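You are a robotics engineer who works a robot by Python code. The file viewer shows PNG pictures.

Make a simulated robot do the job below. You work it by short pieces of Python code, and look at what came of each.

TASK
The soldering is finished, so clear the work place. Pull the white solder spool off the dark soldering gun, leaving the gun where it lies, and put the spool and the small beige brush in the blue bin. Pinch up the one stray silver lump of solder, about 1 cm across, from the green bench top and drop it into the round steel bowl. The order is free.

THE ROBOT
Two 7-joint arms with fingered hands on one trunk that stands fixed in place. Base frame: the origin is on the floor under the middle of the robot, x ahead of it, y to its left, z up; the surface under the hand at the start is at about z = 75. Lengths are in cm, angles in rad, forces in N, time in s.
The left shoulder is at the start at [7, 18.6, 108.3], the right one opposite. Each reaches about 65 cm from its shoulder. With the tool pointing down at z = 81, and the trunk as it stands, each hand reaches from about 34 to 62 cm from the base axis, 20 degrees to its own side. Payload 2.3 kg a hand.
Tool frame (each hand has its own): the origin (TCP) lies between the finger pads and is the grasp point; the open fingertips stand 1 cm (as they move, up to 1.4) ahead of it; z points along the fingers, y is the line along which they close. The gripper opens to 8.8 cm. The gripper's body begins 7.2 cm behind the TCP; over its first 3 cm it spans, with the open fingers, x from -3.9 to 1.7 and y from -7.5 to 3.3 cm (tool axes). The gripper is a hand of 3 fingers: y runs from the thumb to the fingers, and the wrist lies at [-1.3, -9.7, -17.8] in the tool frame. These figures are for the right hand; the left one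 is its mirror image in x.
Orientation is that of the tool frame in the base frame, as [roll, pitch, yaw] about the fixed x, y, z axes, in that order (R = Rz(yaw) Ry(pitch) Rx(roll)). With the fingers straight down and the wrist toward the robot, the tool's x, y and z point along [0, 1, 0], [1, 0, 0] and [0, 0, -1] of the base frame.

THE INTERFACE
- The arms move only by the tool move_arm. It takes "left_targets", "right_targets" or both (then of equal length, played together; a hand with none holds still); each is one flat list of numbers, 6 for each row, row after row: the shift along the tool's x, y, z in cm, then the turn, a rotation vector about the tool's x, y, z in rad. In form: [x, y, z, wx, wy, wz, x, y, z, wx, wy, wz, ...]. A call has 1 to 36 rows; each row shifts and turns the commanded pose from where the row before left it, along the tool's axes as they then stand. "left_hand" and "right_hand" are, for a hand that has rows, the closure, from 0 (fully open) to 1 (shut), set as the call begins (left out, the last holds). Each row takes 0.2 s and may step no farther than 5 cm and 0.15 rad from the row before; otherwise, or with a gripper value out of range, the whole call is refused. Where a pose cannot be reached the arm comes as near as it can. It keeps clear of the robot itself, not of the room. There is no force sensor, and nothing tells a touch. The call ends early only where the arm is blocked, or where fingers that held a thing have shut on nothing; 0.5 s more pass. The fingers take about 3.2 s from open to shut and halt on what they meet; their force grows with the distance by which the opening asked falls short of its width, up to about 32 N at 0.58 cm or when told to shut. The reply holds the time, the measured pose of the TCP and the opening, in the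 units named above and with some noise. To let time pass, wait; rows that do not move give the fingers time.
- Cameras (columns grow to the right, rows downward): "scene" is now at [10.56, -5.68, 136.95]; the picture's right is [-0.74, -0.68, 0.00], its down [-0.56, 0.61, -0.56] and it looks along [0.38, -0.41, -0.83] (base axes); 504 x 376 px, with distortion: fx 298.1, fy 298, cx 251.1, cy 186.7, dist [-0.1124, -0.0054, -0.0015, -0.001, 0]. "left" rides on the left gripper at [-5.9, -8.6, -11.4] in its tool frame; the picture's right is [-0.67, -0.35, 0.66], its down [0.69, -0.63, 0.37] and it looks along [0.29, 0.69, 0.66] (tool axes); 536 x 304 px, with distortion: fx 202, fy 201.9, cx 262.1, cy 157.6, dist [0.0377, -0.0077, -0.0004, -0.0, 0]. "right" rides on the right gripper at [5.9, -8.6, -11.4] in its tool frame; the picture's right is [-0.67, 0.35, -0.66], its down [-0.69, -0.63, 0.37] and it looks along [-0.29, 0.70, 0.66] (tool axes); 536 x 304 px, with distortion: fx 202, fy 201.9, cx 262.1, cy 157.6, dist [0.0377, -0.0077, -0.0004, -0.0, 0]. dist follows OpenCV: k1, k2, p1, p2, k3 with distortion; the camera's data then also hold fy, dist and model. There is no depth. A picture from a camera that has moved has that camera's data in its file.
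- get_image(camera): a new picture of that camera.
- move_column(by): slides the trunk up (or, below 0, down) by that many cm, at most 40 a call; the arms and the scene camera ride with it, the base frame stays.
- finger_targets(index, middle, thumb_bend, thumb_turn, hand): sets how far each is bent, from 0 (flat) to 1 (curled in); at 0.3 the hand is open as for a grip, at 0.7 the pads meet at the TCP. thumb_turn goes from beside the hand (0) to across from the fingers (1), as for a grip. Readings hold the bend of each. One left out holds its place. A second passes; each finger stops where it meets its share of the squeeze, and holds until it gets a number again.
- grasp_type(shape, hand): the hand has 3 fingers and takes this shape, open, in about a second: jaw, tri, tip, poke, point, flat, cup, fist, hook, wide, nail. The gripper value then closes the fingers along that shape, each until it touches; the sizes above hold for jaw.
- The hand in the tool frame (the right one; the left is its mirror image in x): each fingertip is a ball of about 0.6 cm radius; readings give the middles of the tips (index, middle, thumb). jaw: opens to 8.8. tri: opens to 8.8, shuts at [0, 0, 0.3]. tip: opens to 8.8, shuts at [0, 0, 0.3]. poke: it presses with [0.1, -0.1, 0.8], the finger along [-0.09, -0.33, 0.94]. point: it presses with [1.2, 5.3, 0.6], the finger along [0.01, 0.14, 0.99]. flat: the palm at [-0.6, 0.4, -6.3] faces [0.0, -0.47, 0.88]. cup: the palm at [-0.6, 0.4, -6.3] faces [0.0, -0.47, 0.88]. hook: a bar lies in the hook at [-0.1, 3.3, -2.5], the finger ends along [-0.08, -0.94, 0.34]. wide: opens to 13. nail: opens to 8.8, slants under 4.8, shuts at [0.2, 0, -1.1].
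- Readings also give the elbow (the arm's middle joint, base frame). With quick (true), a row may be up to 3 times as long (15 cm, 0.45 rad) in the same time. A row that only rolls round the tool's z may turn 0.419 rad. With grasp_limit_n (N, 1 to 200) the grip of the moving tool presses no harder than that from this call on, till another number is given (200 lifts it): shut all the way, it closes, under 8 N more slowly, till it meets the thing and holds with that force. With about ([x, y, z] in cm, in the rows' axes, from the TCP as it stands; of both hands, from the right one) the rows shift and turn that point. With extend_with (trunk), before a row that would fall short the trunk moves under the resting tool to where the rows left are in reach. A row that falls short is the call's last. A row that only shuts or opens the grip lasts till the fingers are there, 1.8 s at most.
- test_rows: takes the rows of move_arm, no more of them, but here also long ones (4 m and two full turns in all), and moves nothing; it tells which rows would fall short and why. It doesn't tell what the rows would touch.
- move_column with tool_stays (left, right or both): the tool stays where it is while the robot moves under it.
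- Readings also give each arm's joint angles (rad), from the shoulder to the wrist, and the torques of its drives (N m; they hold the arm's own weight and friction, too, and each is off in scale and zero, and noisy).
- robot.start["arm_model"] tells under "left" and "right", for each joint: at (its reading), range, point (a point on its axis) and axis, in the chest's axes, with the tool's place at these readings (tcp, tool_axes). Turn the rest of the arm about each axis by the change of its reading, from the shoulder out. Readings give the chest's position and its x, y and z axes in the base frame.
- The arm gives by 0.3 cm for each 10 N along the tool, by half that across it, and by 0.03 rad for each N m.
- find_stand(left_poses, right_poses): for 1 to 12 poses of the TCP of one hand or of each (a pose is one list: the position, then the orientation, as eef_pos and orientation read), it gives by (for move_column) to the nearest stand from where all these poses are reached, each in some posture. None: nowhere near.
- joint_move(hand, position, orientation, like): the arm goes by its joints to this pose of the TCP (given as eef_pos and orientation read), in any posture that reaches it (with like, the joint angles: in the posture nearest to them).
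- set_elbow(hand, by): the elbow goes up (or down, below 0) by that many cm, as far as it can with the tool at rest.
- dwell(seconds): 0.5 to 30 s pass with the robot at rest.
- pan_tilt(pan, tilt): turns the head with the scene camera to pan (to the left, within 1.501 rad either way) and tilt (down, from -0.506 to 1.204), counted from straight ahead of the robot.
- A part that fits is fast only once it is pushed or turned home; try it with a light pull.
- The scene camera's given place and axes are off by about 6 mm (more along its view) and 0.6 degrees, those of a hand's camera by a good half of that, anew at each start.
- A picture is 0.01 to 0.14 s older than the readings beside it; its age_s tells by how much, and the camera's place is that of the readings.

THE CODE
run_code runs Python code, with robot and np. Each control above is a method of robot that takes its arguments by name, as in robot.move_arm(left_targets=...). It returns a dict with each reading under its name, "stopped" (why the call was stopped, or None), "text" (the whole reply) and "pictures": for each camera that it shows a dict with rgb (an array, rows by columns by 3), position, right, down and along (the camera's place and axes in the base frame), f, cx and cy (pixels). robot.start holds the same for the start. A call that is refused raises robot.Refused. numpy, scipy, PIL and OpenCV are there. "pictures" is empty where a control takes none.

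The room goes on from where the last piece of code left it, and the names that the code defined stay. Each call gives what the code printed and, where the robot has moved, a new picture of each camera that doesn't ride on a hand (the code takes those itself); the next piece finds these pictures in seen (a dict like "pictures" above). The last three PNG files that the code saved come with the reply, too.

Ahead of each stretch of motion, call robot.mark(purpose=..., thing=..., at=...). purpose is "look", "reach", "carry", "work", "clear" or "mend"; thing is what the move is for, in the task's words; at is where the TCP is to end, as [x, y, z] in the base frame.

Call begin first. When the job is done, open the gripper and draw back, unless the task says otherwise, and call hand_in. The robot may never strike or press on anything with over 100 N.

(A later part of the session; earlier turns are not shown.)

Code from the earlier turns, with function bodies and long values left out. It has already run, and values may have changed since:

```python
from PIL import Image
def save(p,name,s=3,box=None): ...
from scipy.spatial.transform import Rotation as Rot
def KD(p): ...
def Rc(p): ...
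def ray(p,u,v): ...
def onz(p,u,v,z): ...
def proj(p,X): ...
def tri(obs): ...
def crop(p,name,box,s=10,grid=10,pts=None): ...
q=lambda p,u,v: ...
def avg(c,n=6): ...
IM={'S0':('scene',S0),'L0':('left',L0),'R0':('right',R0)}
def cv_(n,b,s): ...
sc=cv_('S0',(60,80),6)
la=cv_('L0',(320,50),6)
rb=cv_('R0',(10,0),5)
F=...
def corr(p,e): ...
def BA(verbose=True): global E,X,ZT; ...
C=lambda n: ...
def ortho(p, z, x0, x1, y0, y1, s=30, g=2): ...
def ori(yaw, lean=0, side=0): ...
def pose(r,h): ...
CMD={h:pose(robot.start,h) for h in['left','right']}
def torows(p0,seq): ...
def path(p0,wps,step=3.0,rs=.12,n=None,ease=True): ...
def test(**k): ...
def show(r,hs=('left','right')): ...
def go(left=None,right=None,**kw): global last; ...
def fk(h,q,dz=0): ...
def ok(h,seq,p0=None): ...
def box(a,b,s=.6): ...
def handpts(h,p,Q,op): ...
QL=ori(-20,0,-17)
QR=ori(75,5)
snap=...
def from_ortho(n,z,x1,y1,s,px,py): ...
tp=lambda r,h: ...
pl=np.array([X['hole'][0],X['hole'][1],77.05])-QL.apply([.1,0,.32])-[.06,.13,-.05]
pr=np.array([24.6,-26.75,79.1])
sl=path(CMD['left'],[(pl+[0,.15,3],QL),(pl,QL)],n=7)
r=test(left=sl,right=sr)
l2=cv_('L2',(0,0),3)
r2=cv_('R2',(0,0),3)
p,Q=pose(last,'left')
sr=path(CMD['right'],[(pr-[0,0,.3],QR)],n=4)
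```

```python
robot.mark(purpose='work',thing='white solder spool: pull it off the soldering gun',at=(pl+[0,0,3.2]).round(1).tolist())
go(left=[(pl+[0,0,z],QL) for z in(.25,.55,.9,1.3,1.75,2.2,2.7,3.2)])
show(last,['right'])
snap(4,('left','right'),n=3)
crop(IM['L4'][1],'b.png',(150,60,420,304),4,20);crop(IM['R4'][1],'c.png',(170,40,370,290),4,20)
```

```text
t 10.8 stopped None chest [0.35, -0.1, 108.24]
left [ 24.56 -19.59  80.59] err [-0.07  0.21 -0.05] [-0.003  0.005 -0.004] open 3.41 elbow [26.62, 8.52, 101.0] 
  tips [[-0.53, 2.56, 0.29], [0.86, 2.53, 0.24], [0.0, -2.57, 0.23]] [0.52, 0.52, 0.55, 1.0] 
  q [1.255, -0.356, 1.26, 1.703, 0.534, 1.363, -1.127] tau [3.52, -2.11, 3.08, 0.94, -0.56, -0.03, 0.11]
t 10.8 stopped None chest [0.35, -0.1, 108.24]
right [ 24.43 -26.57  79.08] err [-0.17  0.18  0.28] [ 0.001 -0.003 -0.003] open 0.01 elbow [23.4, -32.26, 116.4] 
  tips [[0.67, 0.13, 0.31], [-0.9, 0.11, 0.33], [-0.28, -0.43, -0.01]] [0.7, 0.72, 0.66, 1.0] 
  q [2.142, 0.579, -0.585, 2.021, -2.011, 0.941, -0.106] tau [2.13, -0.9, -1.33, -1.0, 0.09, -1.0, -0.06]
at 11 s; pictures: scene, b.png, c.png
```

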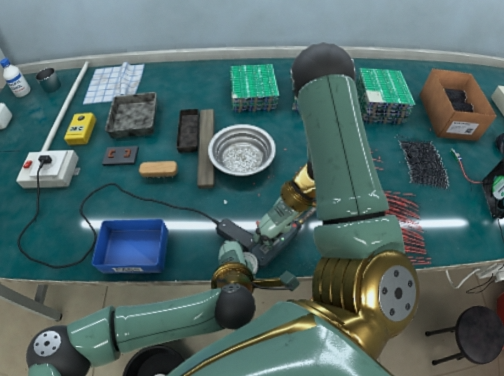

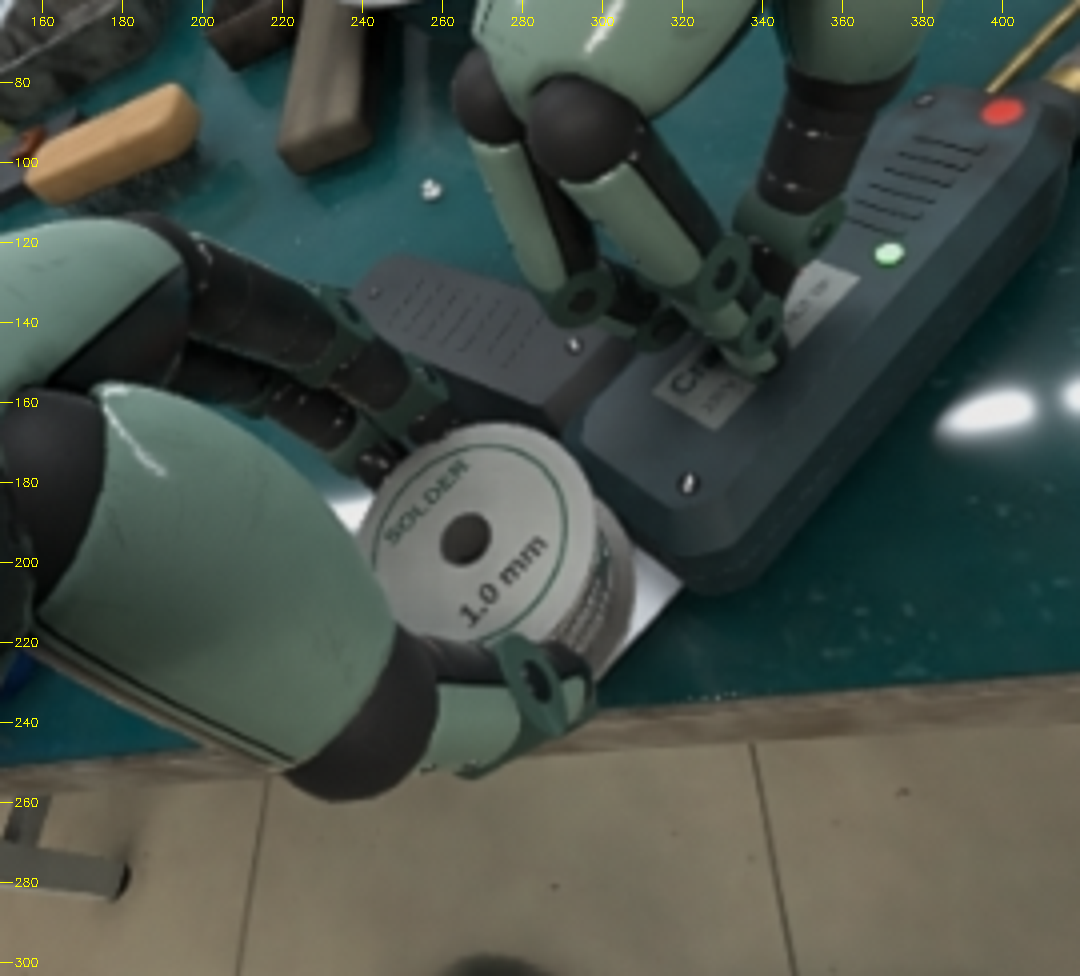

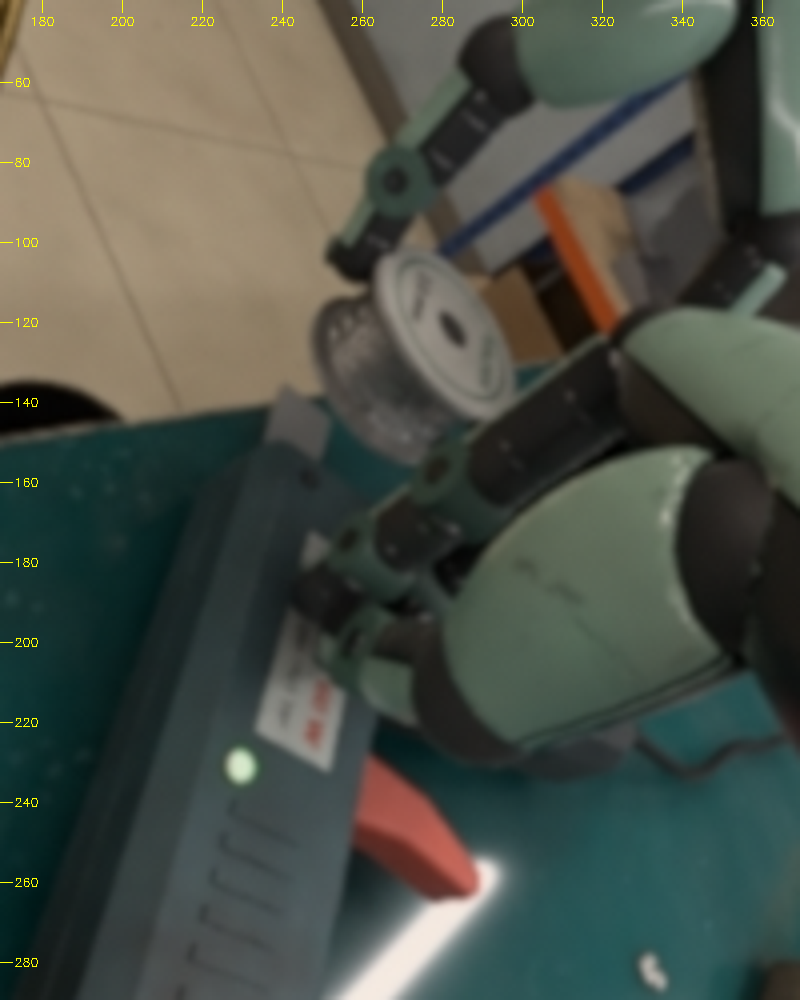

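```python
def intool(n,r,h):
    p=C(n);t,Q=pose(r,h);q=dict(p);q['position']=Q.inv().apply(p['position']-t)
    for k in['right','down','along']: q[k]=Q.inv().apply(p[k])
    return q
l4=cv_('L4',(150,60),4);r4=cv_('R4',(170,40),4)
TL=intool('L4',last,'left')
def onx(p,u,v,x):
    o,d=ray(p,u,v);return (o+d*(x-o[0])/d[0]).round(2)
print('thumb IP',onx(TL,*l4(540,683)[1:],-.85),tri([(TL,*l4(540,683)[1:]),(intool('R4',last,'left'),*r4(396,178)[1:])]))
for nm,a,x in[('PIP',(348,312),-1.5),('DIP',(432,378),-1.2)]: print(nm,onx(TL,*l4(*a)[1:],x))
A,B=intool('L4',last,'right'),intool('R4',last,'right')
print('R PIP',tri([(A,*l4(730,275)[1:]),(B,*r4(435,467)[1:])]),'R DIP',tri([(A,*l4(765,329)[1:]),(B,*r4(348,539)[1:])]))
th=np.linspace(0,2*np.pi,30)
hl=tri([(C('L4'),*l4(466,539)[1:]),(C('R4'),*r4(454,328)[1:])]);print(hl)
ring=lambda c,r:np.array(c)+np.c_[r*np.cos(th),r*np.sin(th),0*th]
crop(C('R4'),'a.png',(230,80,310,170),10,pts=np.vstack([ring(hl[0],2.37),ring(hl[0]-[0,0,2.4],2.37)]))
p,Q=pose(last,'left');SPT=Q.inv().apply(hl[0]-p);print('spool top in tool',SPT)
for k,o in {'fr':[sc(613,839),la(772,720),rb(595,467)],'nr':[sc(584,1110),la(792,1166),rb(97,358)],'fl':[sc(256,851),la(175,719),rb(579,150)],'nl':[sc(197,1108),la(146,1044)]}.items(): print(k,tri([(C(n),u,v) for n,u,v in o]))
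def inframe(p,c,ang):
    Q=Rot.from_euler('z',ang,degrees=True);q=dict(p);q['position']=Q.inv().apply(p['position']-[c[0],c[1],0])
    for k in['right','down','along']: q[k]=Q.inv().apply(p[k])
    return q
BC=np.array([45.7,-6.5]);BA_=44.5
Image.fromarray(np.vstack([np.hstack([ortho(inframe(C(n),BC,BA_),z,-8,8,-7,7,36,1) for n in['S0','L0','R0']]) for z in(80.6,75.3)])).save('b.png')
```

```text
thumb IP [-0.85 -3.43 -1.8 ] (array([-0.79, -3.35, -1.72]), [0.04, 0.04])
PIP [-1.5   3.16 -3.36]
DIP [-1.2   3.11 -0.94]
R PIP (array([ 1.43,  1.04, -3.23]), [0.04, 0.04]) R DIP (array([ 1.23,  0.39, -1.14]), [0.02, 0.02])
(array([ 24.6 , -19.57,  81.23]), [0.03, 0.03])
spool top in tool [-0.1532616   0.03187661 -0.6221694 ]
fr (array([ 44.7 , -14.56,  80.49]), [0.15, 0.11, 0.08])
nr (array([37.59, -7.48, 80.21]), [0.12, 0.12, 0.05])
fl (array([54.65, -4.93, 79.79]), [0.1, 0.08, 0.08])
nl (array([47.18,  2.05, 80.27]), [0.04, 0.04])
at 11 s; pictures: a.png, b.png
```

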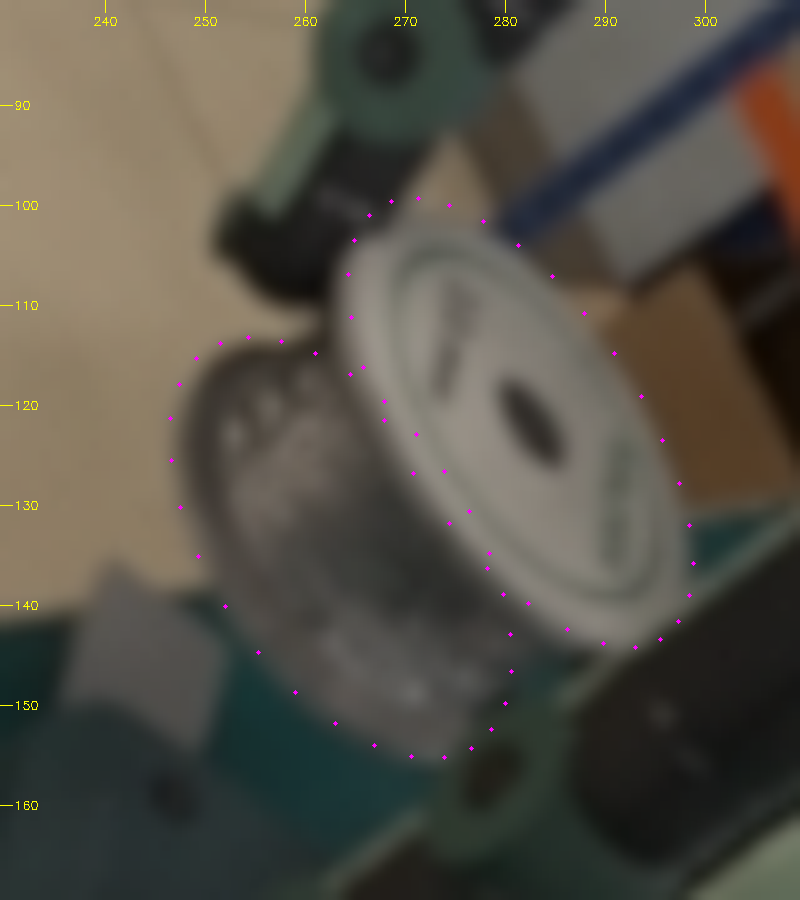

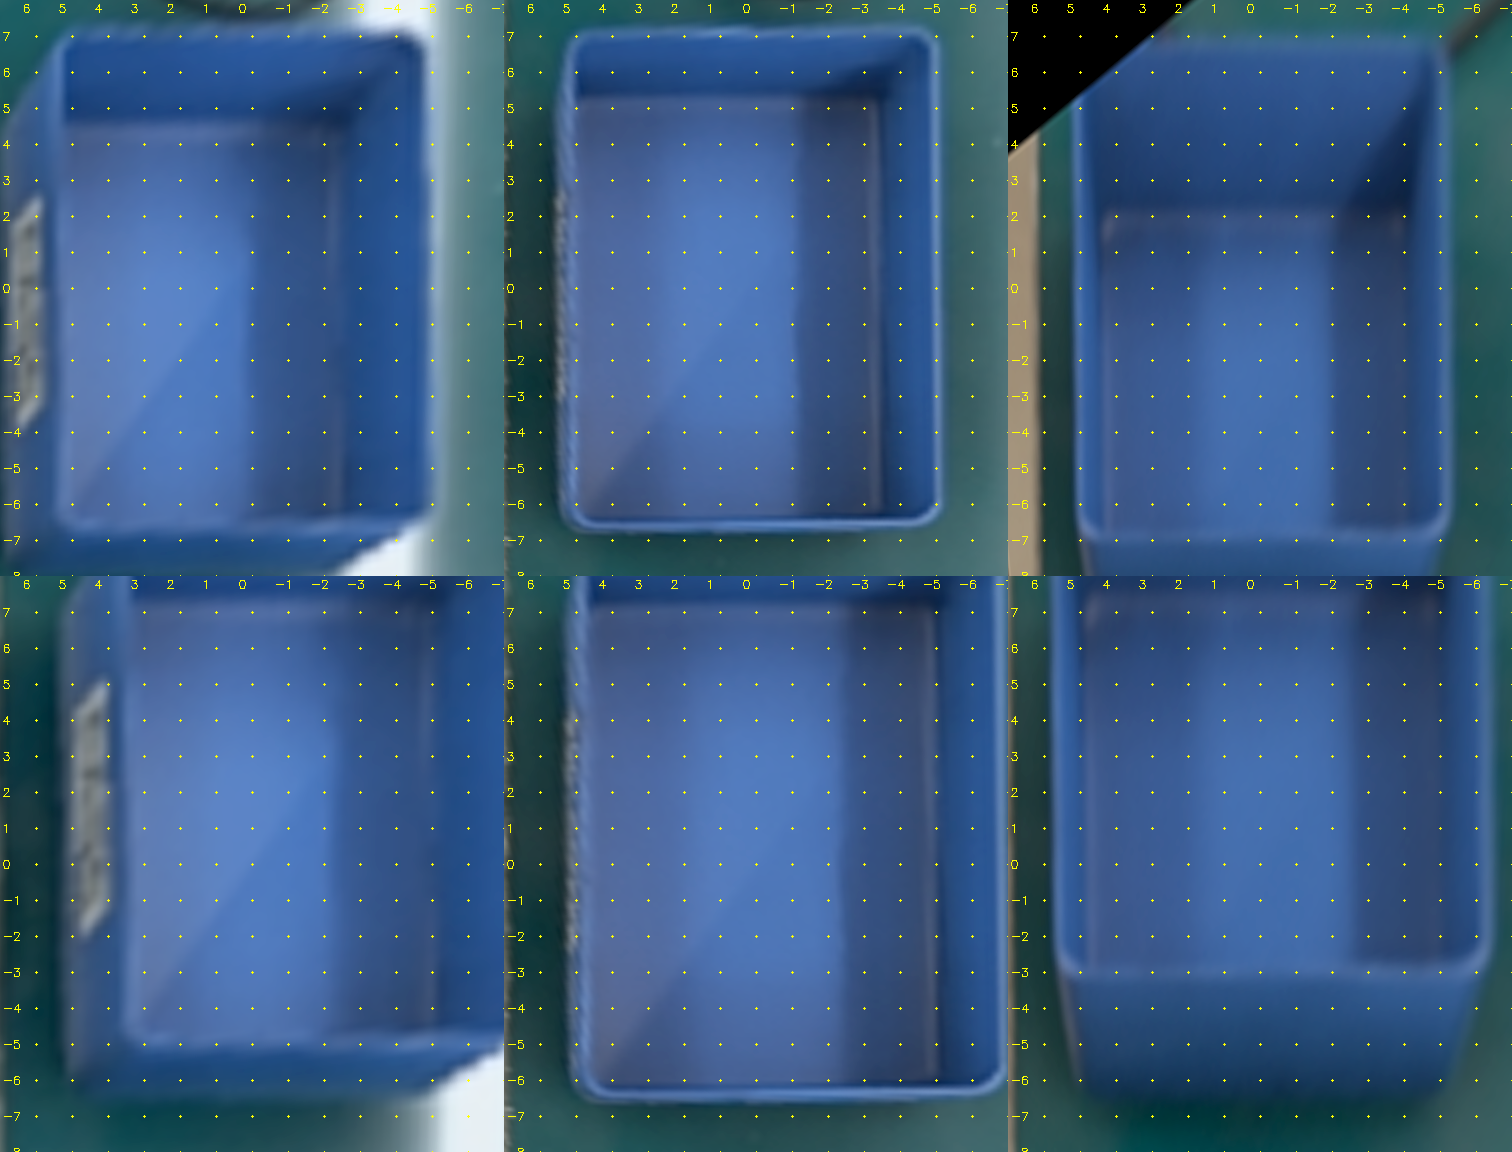

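```python
from scipy.optimize import differential_evolution
RB=Rot.from_euler('z',BA_,degrees=True);RBm=RB.as_matrix()
def tobin(P): return (np.atleast_2d(P)-[BC[0],BC[1],0])@RBm
def frombin(a,b,z): return RB.apply([a,b,z])+[BC[0],BC[1],0]
def wallclear(P,r):
    B=tobin(P);d=np.minimum.reduce([B[:,0]+6.4,7.25-B[:,0],B[:,1]+4.95,4.85-B[:,1]]);dz=np.maximum(B[:,2]-80.3,0)
    return (np.where(dz>0,np.hypot(d,dz),d)-r).min()
def spheres(h,ty):
    S=[];e=ty-2.55
    def chain(ps):
        for a,b in zip(ps[:-1],ps[1:]):
            for t in(0,.33,.67,1): S.append(np.array(a)*(1-t)+np.array(b)*t)
    for x0,x1 in((.5,.8),(-.9,-1.4)): chain([(x0,ty,.3,.62),(x0,3.1+.85*e,-.95,.7),((x0+x1)/2,3.2+.6*e,-3.35,.8),(x1,2.5,-6.8,1.)])
    chain([(0,-ty,.25,.65),(0,-3.4-.75*e,-1.75,.9),(0,-3.4-.4*e,-5,1.1),(0,-3,-8,1.6)])
    S=np.array(S)
    if h=='left': S[:,0]*=-1
    return S
SL=spheres('left',3.35);SR=spheres('right',2.9)
def brushpts(c,yaw):
    Q=ori(yaw);return Q.apply([[sx*3.3,sy*.6,0] for sx in(-1,-.5,0,.5,1) for sy in(-1,1)])+c
def clear(x):
    sa_,sb,ly,ba,bb,ry=x;Q=ori(ly,0,-17);top=frombin(sa_,sb,77.85);t=top-Q.apply(SPT)
    c1=wallclear(Q.apply(SL[:,:3])+t,SL[:,3]);c2=wallclear(top,2.37)
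    c=frombin(ba,bb,78.6);bp=brushpts(c,ry);c3=wallclear(bp,1.2)
    l=ori(ry).inv().apply(top-c);c4=np.hypot(max(abs(l[0])-3.3,0),max(abs(l[1])-.6,0))-1.2-2.37
    fp=ori(ry).apply(SR[:,:3])+c;c5=wallclear(fp,SR[:,3])
    c6=(np.hypot(np.maximum(np.linalg.norm(fp[:,:2]-top[:2],axis=1)-2.37,0),np.maximum(fp[:,2]-77.8,0))-SR[:,3]).min()
    return np.array([c1,c2,c3,c4,c5,c6+.4])
for rr in[(-46,-25),(-25,0),(0,25),(25,45)]:
  for sr_ in[(-4,0),(1,5)]:
    o=differential_evolution(lambda x:-clear(x).min(),[sr_,(-2.5,2.5),(-35,15),(-4,5),(-3,3),rr],seed=0,maxiter=50,popsize=10,polish=False)
    print(o.x.round(2),clear(o.x).round(2))
```

```text
[-3.990e+00 -2.000e-02 -1.838e+01  2.700e+00 -6.500e-01 -2.511e+01] [0.04 0.04 0.04 0.04 0.04 3.48]
[  2.33  -2.21  14.66  -1.94   0.58 -25.04] [-0.06  0.37 -0.04 -0.06 -0.06  0.44]
[ -3.42  -0.4  -15.74   2.83  -0.49  -0.15] [0.48 0.61 0.47 0.47 0.64 2.07]
[ 1.97 -1.77 14.9  -2.06  0.53 -1.18] [0.3  0.81 0.36 0.29 0.8  0.28]
[ -3.06  -0.43 -11.31   2.77  -0.04  12.49] [0.57 0.97 0.57 0.57 0.58 1.36]
[ 1.98 -1.79 14.59 -2.3   0.31  6.86] [0.28 0.79 0.36 0.5  0.31 0.28]
[ -3.45  -0.43 -16.7    2.7   -0.05  44.52] [0.42 0.58 0.4  1.99 0.41 0.81]
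[ 2.880e+00 -4.000e-01 -2.331e+01 -1.640e+00 -3.000e-02  3.170e+01] [0.29 2.   0.33 0.32 0.29 0.28]
at 11 s; pictures: none, as the robot has not moved
```

```python
ns=['S1','L1','R1','L2','R2','L4','R4','R0']
ims=[ortho(C(n),75.35,38.5,42.5,-31,-27,90,1) for n in ns]
Image.fromarray(np.vstack([np.hstack(ims[:4]),np.hstack(ims[4:])])).save('a.png')
Image.fromarray(np.vstack([np.hstack([ortho(C(n),z,33,57,-53,-29,22) for n in['S1','R0','L1']]) for z in(80,81.5)])).save('b.png')
```

```text
at 11 s; pictures: a.png, b.png
```

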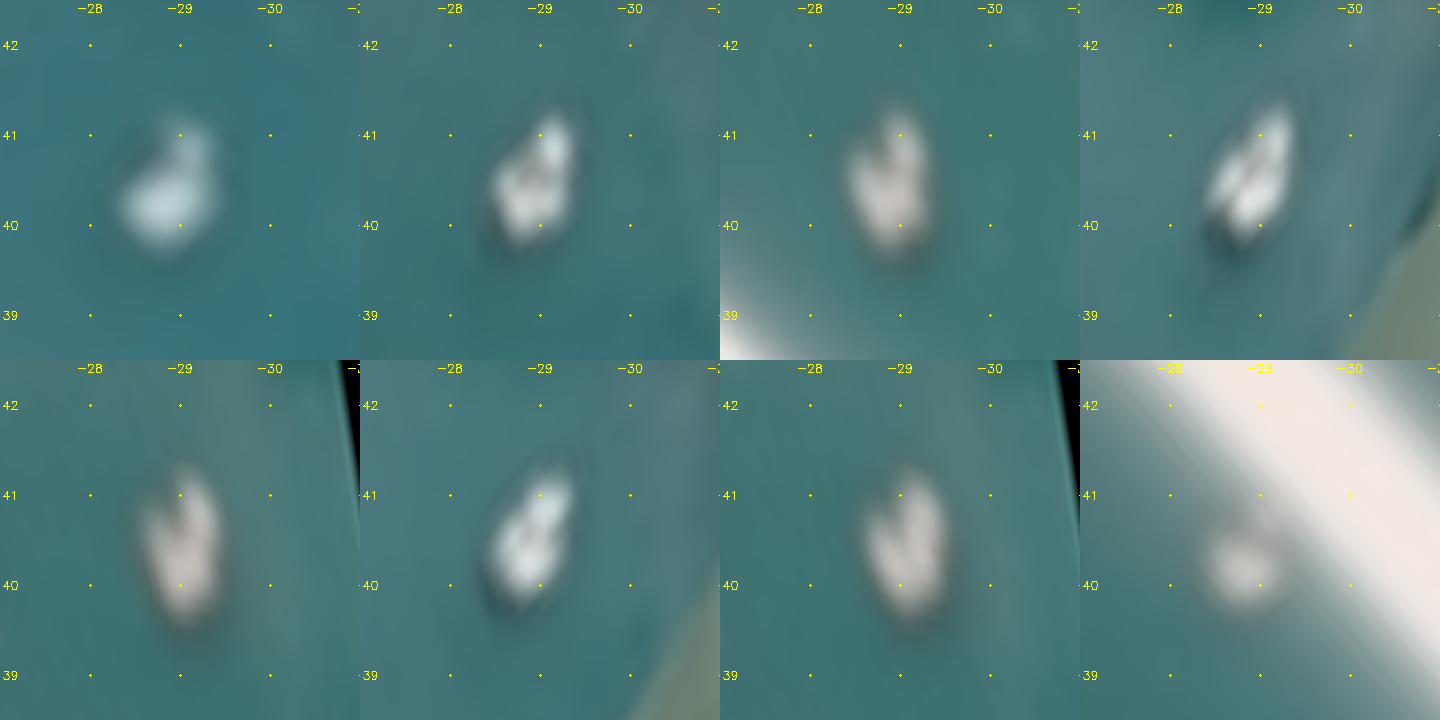

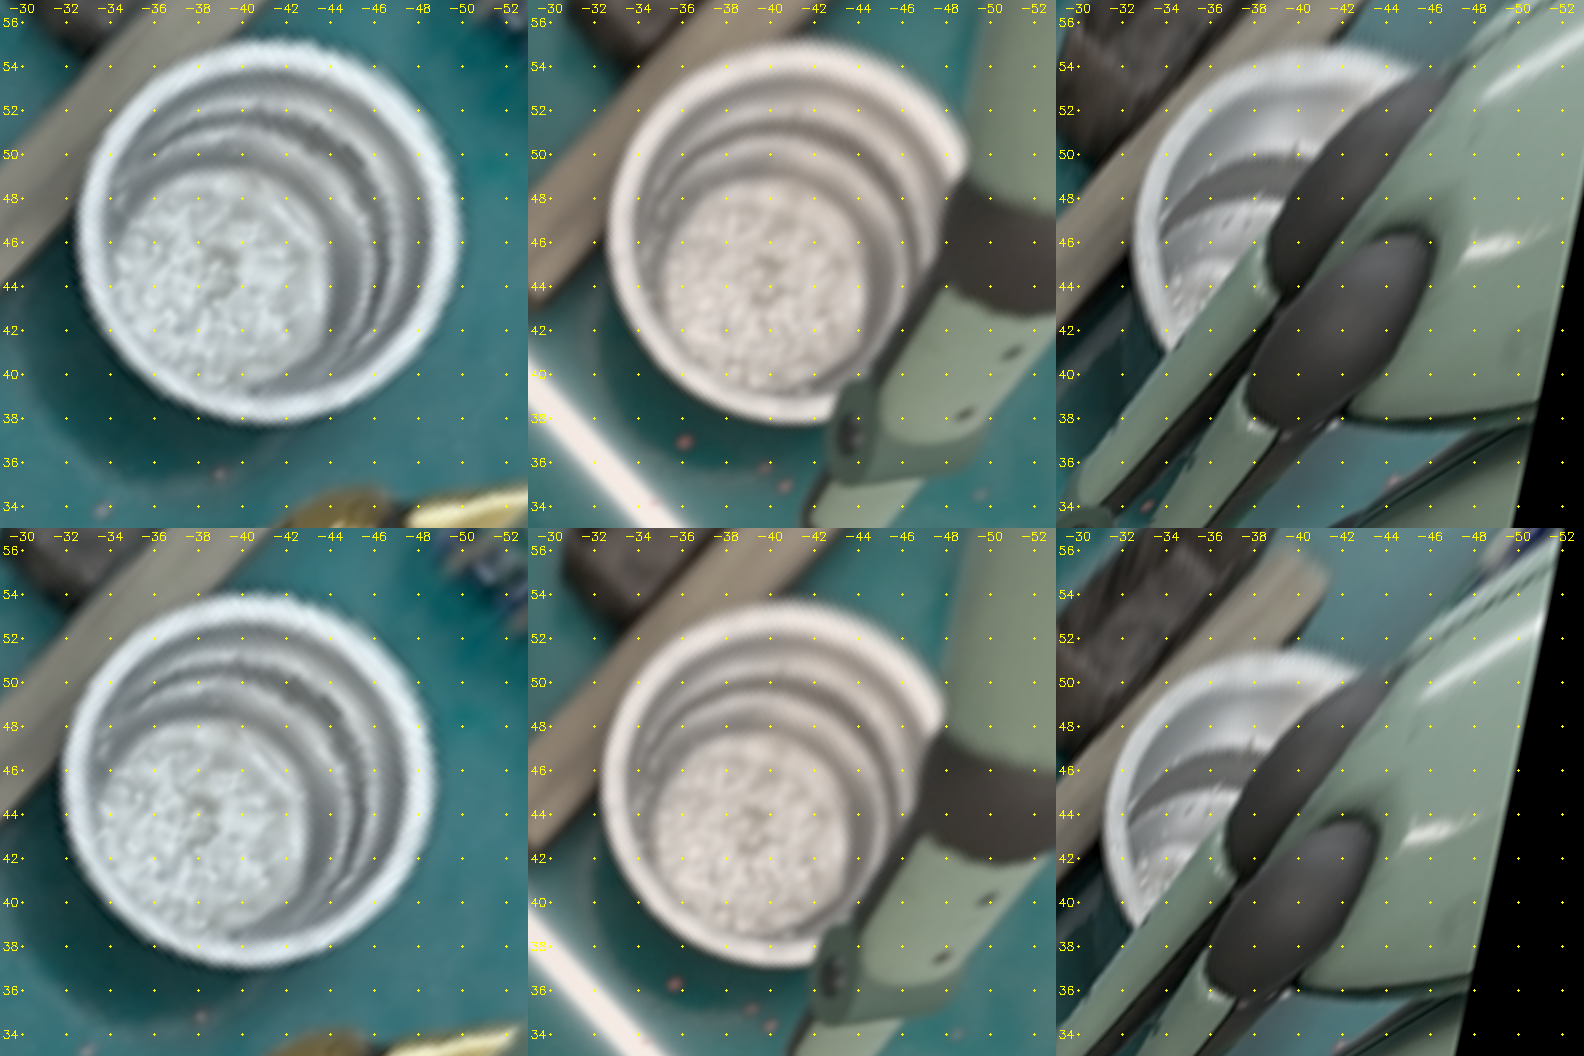

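```python
QL2=ori(-12,0,-17);top=frombin(-3.15,-.42,77.85);pb=top-QL2.apply(SPT);print(pb)
p0=CMD['left'][0]
sl=path(CMD['left'],[(p0+[1.5,2,2.3],QL),([36,-11.5,84.6],ori(-15,0,-17)),(pb+[0,0,6.2],QL2)],n=12)
QN=ori(70);p1=CMD['right'][0]
sr=path(CMD['right'],[(p1+[0,0,2.5],QR),([31,-28.5,84.5],ori(73,3)),([39.5,-29.2,83],QN)],n=12)
r=test(left=sl+path(sl[-1],[(pb,QL2)],n=4),right=sr+path(sr[-1],[([40.4,-29,74.5],QN)],n=4))
if 'short' not in r['text']:
    robot.mark(purpose='carry',thing='white solder spool to the blue bin',at=pb.round(1).tolist())
    go(left=sl,right=sr)
    snap(5,n=4)
    save(IM['L5'][1],'b.png');save(IM['R5'][1],'c.png')
    Image.fromarray(np.hstack([ortho(inframe(C(n),BC,BA_),80.2,-8,9,-7,7,36,1) for n in['S5','L5','R5']])).save('a.png')
```

```text
[43.70911536 -9.03536952 77.21020709]
every row is in reach
left fingertips at the last pose, as now bent (base frame): [[46.1, -9.9, 77.0], [46.2, -8.6, 76.6], [41.1, -8.4, 76.9]]
right fingertips at the last pose, as now bent (base frame): [[39.7, -28.6, 74.2], [41.2, -29.2, 74.2], [40.2, -29.4, 74.5]]
t 13.9 stopped None chest [0.6, -0.28, 108.35]
left [43.91 -8.86 83.41] err [ 0.2   0.18 -0.  ] [-0.003  0.001 -0.003] open 3.41 elbow [29.76, 19.46, 104.71] 
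  tips [[-0.55, 2.51, 0.23], [0.86, 2.53, 0.24], [0.0, -2.57, 0.23]] [0.52, 0.52, 0.55, 1.0] 
  q [1.433, 0.145, 1.388, 1.541, 0.794, 0.956, -1.557] tau [6.14, -0.64, 3.31, 0.46, -0.34, -0.24, 0.06]
right [ 39.29 -29.05  82.99] err [-0.21  0.15 -0.01] [-0.006 -0.     0.002] open 0.06 elbow [27.0, -26.69, 115.83] 
  tips [[0.67, 0.13, 0.31], [-0.91, 0.23, 0.34], [-0.24, -0.32, 0.0]] [0.71, 0.71, 0.66, 1.0] 
  q [2.023, 0.309, -0.541, 1.417, -2.0, 1.176, 0.595] tau [5.15, -1.63, -0.2, -1.87, 0.18, 0.3, 0.03]
at 14 s; pictures: scene, b.png, c.png, a.png
```

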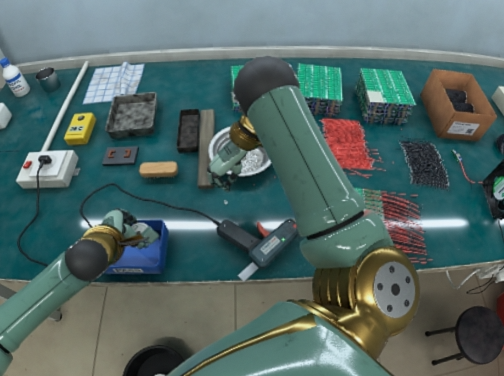

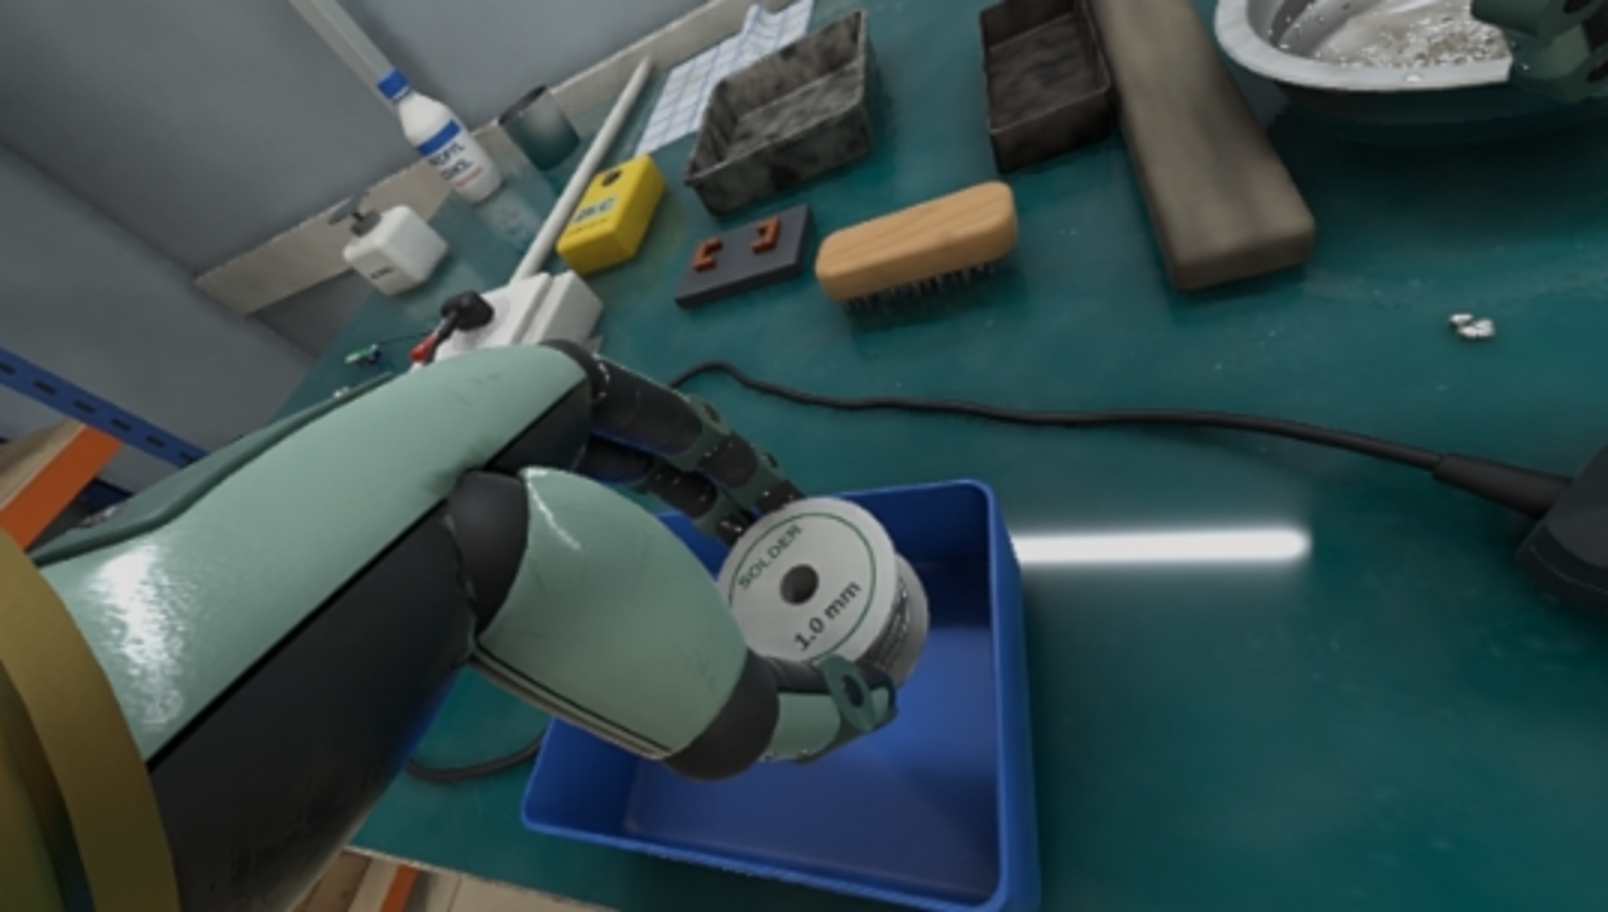

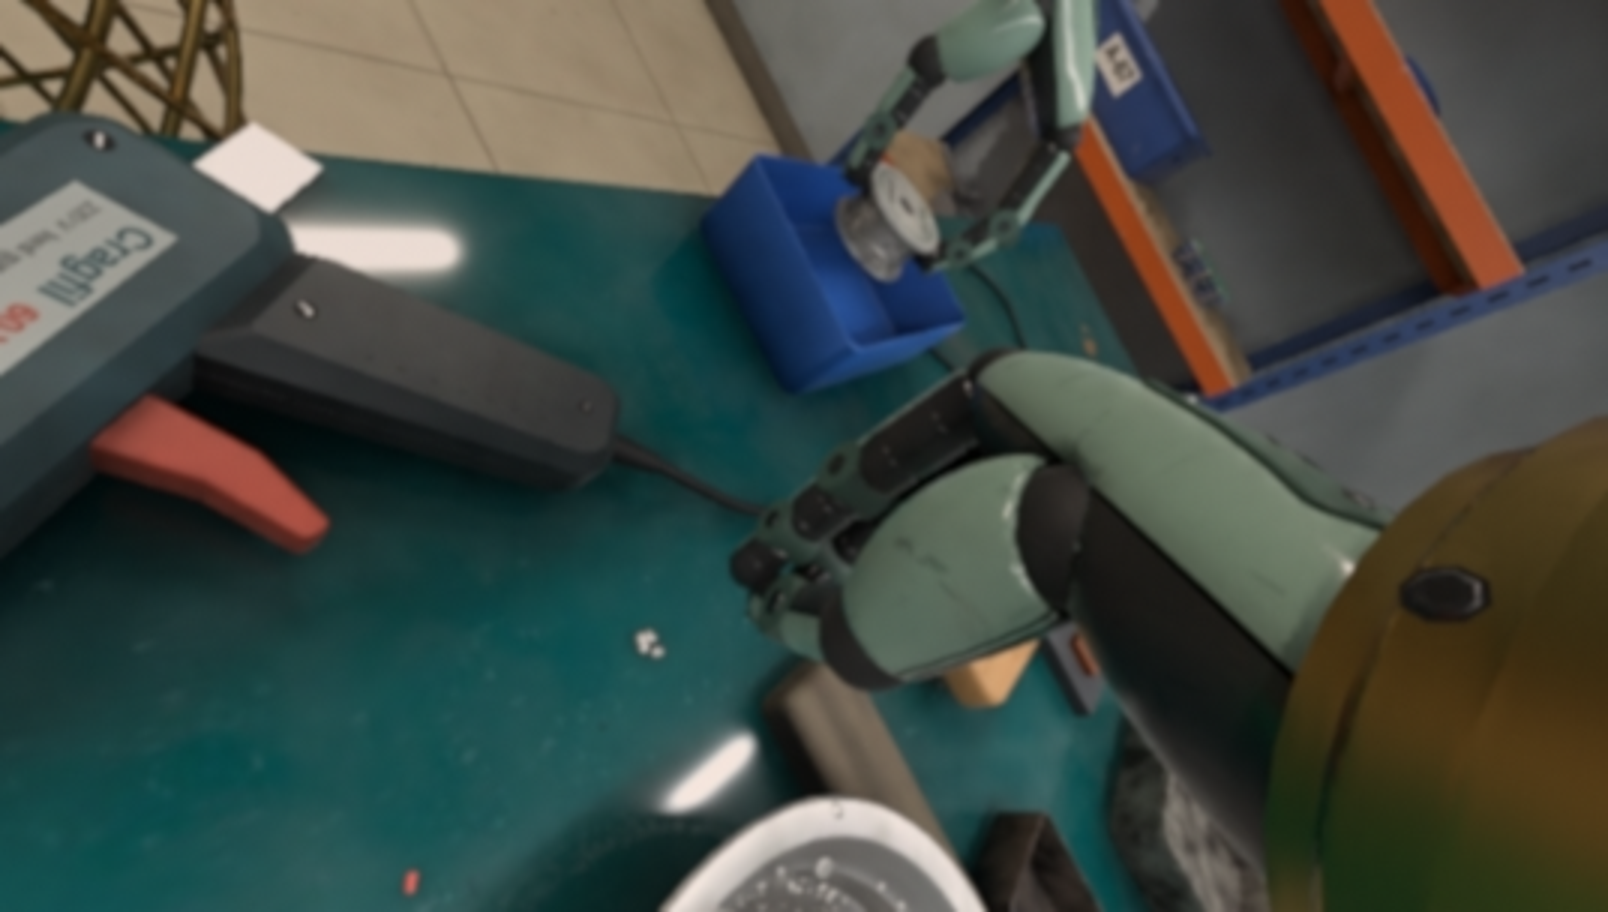

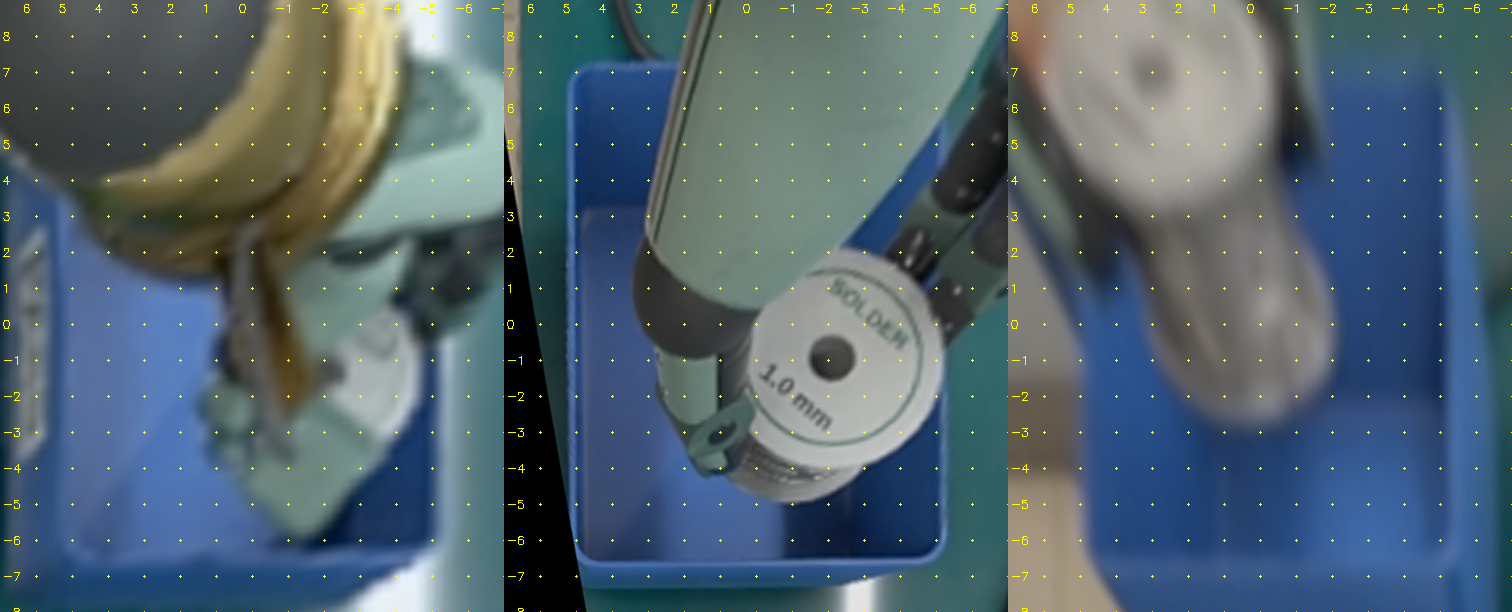

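```python
pb2=pb-[.16,.18,.08]
robot.mark(purpose='carry',thing='white solder spool into the blue bin',at=pb2.round(1).tolist())
go(left=path(CMD['left'],[(pb2+[0,0,3.5],QL2),(pb2,QL2)],n=6))
robot.mark(purpose='clear',thing='white solder spool',at=pb2.round(1).tolist())
go(left=[CMD['left']],left_hand=.37)
snap(6,('left',),n=2);save(IM['L6'][1],'b.png')
```

```text
t 15.5 stopped None chest [0.5, -0.27, 108.29]
left [43.58 -8.91 77.27] err [0.03 0.31 0.14] [-0.007  0.001 -0.001] open 3.42 elbow [28.78, 18.43, 101.15] 
  tips [[-0.55, 2.51, 0.23], [0.86, 2.53, 0.24], [0.02, -2.56, 0.2]] [0.52, 0.52, 0.55, 1.0] 
  q [1.269, 0.098, 1.332, 1.393, 0.634, 0.845, -1.525] tau [4.0, -0.6, 1.11, 0.71, 0.14, 0.18, -0.05]
t 16.8 stopped None chest [0.63, -0.25, 108.36]
left [43.59 -8.99 77.14] err [0.04 0.23 0.01] [-0.004  0.002 -0.002] open 5.8 elbow [28.77, 18.55, 101.06] 
  tips [[-0.52, 3.39, 0.41], [0.91, 3.39, 0.33], [0.05, -3.53, 0.34]] [0.44, 0.44, 0.44, 0.99] 
  q [1.265, 0.096, 1.328, 1.391, 0.628, 0.845, -1.522] tau [6.42, -1.1, 2.77, 0.86, -0.28, -0.12, 0.04]
at 17 s; pictures: scene, b.png
```

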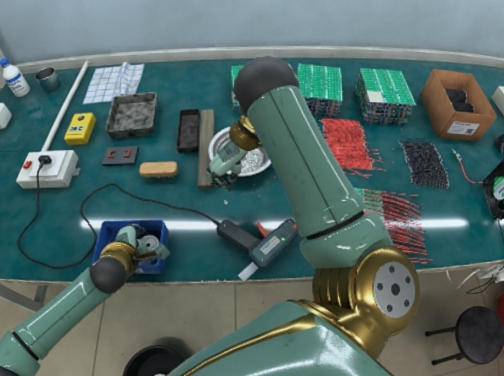

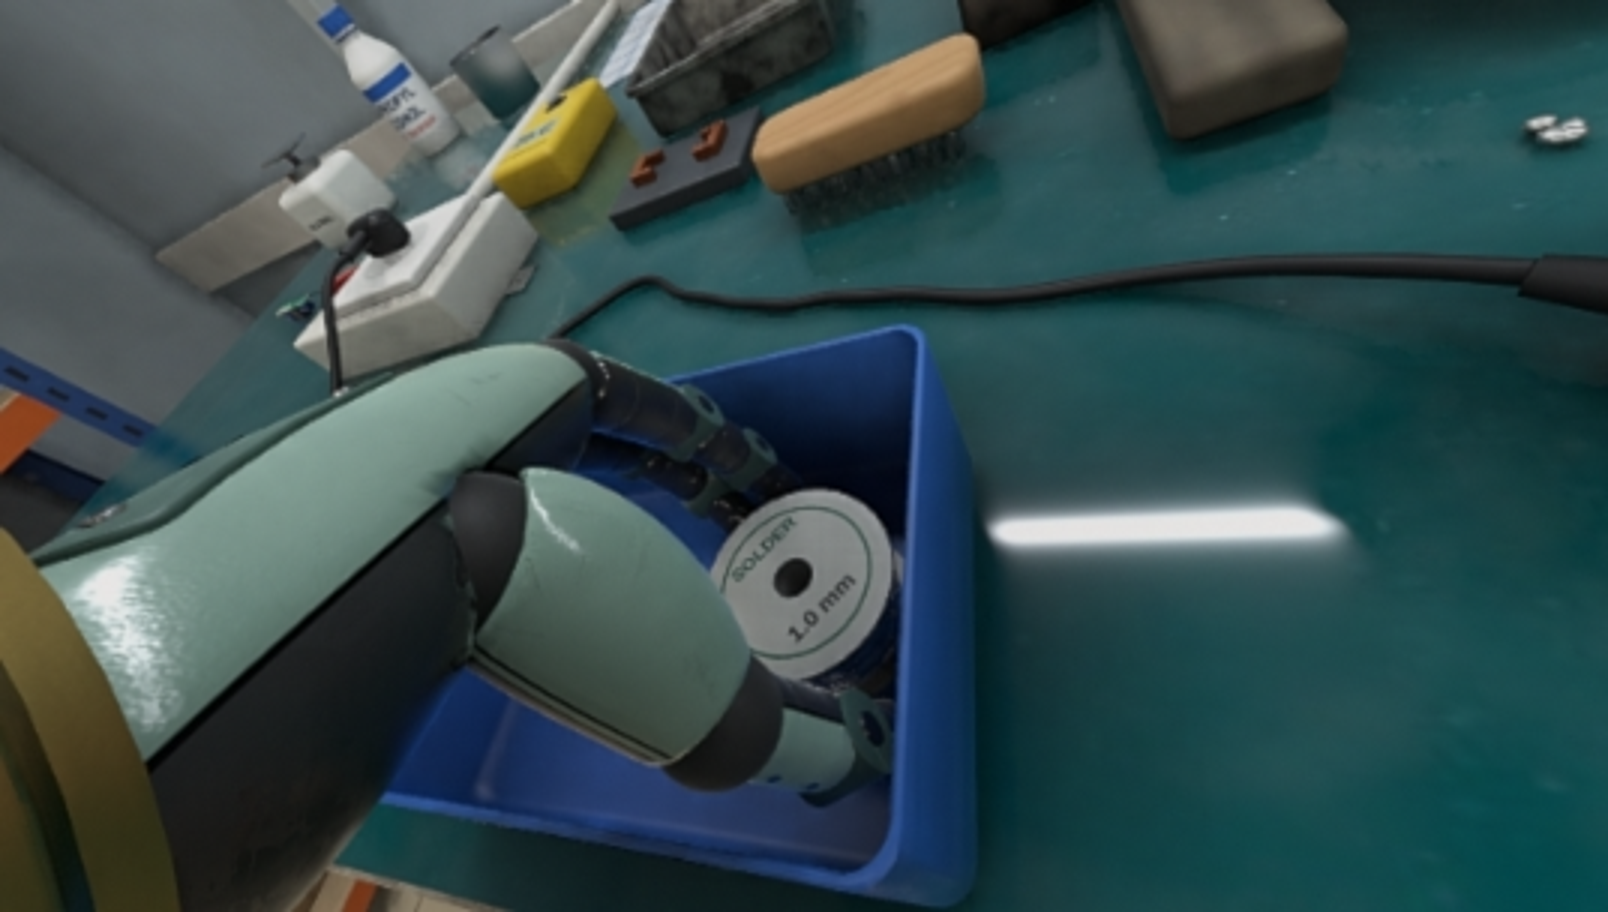

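```python
pk=np.array([41,13,92.])
sl=path(CMD['left'],[(pb2+[0,.1,5],QL2),(pb2+[0,3,9],QL2),(pk,ori(-30,0,-10))],n=12)
r=test(left=sl)
if 'short' not in r['text']:
    robot.mark(purpose='clear',thing='white solder spool in the blue bin',at=pk.tolist())
    go(left=sl)
    robot.mark(purpose='reach',thing='silver lump of solder',at=[40.4,-28.9,74.6])
    last=robot.grasp_type(shape='nail',hand='right');show(last,['right']);print(last['text'])
l5=cv_('L5',(0,0),3);r5=cv_('R5',(0,0),3);l6=cv_('L6',(0,0),3)
for k,o in {'scr1':[r5(586,405)],'scr2':[r5(305,309)],'scr3':[r5(99,140)],'lab1':[r5(179,238)],'lab4':[r5(76,180)],'lump':[l5(1472,326),r5(649,644),l6(1555,130)],'knob':[l5(611,179)],'crumb1':[r5(411,882)]}.items():
    for n,u,v in o: print(k,n,(proj(C(n),X[k])[0]-[u,v]).round(1))
ims=[ortho(C(n),75.35,38.5,42.5,-31,-27,110,1) for n in['R5','L5','L6']]
Image.fromarray(np.hstack(ims)).save('a.png')
crop(C('L6'),'b.png',(496,25,536,60),20,pts=[[40.4,-28.95,z] for z in(75.1,75.6,76.1)])
```

```text
every row is in reach
left fingertips at the last pose, as now bent (base frame): [[43.5, 11.0, 91.7], [44.2, 12.2, 91.4], [37.8, 14.8, 91.7]]
t 20.4 stopped None chest [0.48, 0.02, 108.27]
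left [40.8  13.01 91.8 ] err [-0.2   0.01 -0.2 ] [-0.001 -0.    -0.002] open 5.73 elbow [19.7, 37.44, 109.83] 
  tips [[-0.52, 3.39, 0.41], [0.91, 3.39, 0.33], [-0.03, -3.45, 0.29]] [0.44, 0.44, 0.44, 0.99] 
  q [1.73, 1.072, 1.426, 2.028, 1.471, 0.88, -2.594] tau [4.7, -0.23, 3.03, 0.45, -0.12, -0.28, 0.09]
t 21.3 stopped None chest [0.48, 0.02, 108.27]
right [ 39.32 -28.98  83.06] err [-0.18  0.22  0.06] [-0.004 -0.     0.002] open 7.95 elbow [27.14, -26.93, 115.95] 
  tips [[0.1, 4.55, 0.33], [-0.7, -0.36, -3.78], [-0.35, -4.88, 0.14]] [0.33, 0.92, 0.3, 1.0] 
  q [2.019, 0.312, -0.545, 1.41, -2.004, 1.182, 0.599] tau [5.55, -1.21, -0.43, -1.57, 0.17, 0.31, -0.01]
t: 21.3
left_eef_pos: [40.84, 13.04, 91.83]
left_orientation: [3.141, 0.175, 1.049]
left_opening: 5.73
left_shape: jaw
left_bend: [0.44, 0.44, 0.44, 0.99]
left_fingertips: [[-0.52, 3.39, 0.41], [0.91, 3.39, 0.33], [-0.03, -3.45, 0.29]]
left_joint angles: [1.731, 1.072, 1.426, 2.026, 1.473, 0.88, -2.595]
left_joint torques: [4.78, -0.35, 3.17, 0.42, -0.08, -0.31, 0.06]
left_elbow: [19.98, 37.59, 110.04]
right_eef_pos: [39.32, -28.98, 83.06]
right_orientation: [3.138, 0.0, 2.791]
right_opening: 7.95
right_shape: nail
right_bend: [0.33, 0.92, 0.3, 1.0]
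right_fingertips: [[0.1, 4.55, 0.33], [-0.7, -0.36, -3.78], [-0.35, -4.88, 0.14]]
right_joint angles: [2.019, 0.312, -0.545, 1.41, -2.004, 1.182, 0.599]
right_joint torques: [5.55, -1.21, -0.43, -1.57, 0.17, 0.31, -0.01]
right_elbow: [27.14, -26.93, 115.95]
trunk travel left (down, up): [-64.1, 19.9]
chest position: [0.48, 0.02, 108.27]
chest axes: [[1.0, 0.0, -0.005], [0.0, 1.0, 0.0003], [0.005, -0.0003, 1.0]]
head pan, tilt: [-0.826, 0.977]
scr1 R5 [ 0.5 -0.4]
scr2 R5 [ 0.8 -1.4]
scr3 R5 [ 0.9 -0.1]
lab1 R5 [ 0.1 -1.5]
lab4 R5 [ 0.4 -1.1]
lump L5 [-1.1 -1.4]
lump R5 [ 0.6 -0.8]
lump L6 [ 2.6 -2.9]
knob L5 [-0.2 -0.1]
crumb1 R5 [ 1.5 -2.5]
at 21 s; pictures: scene, a.png, b.png
```

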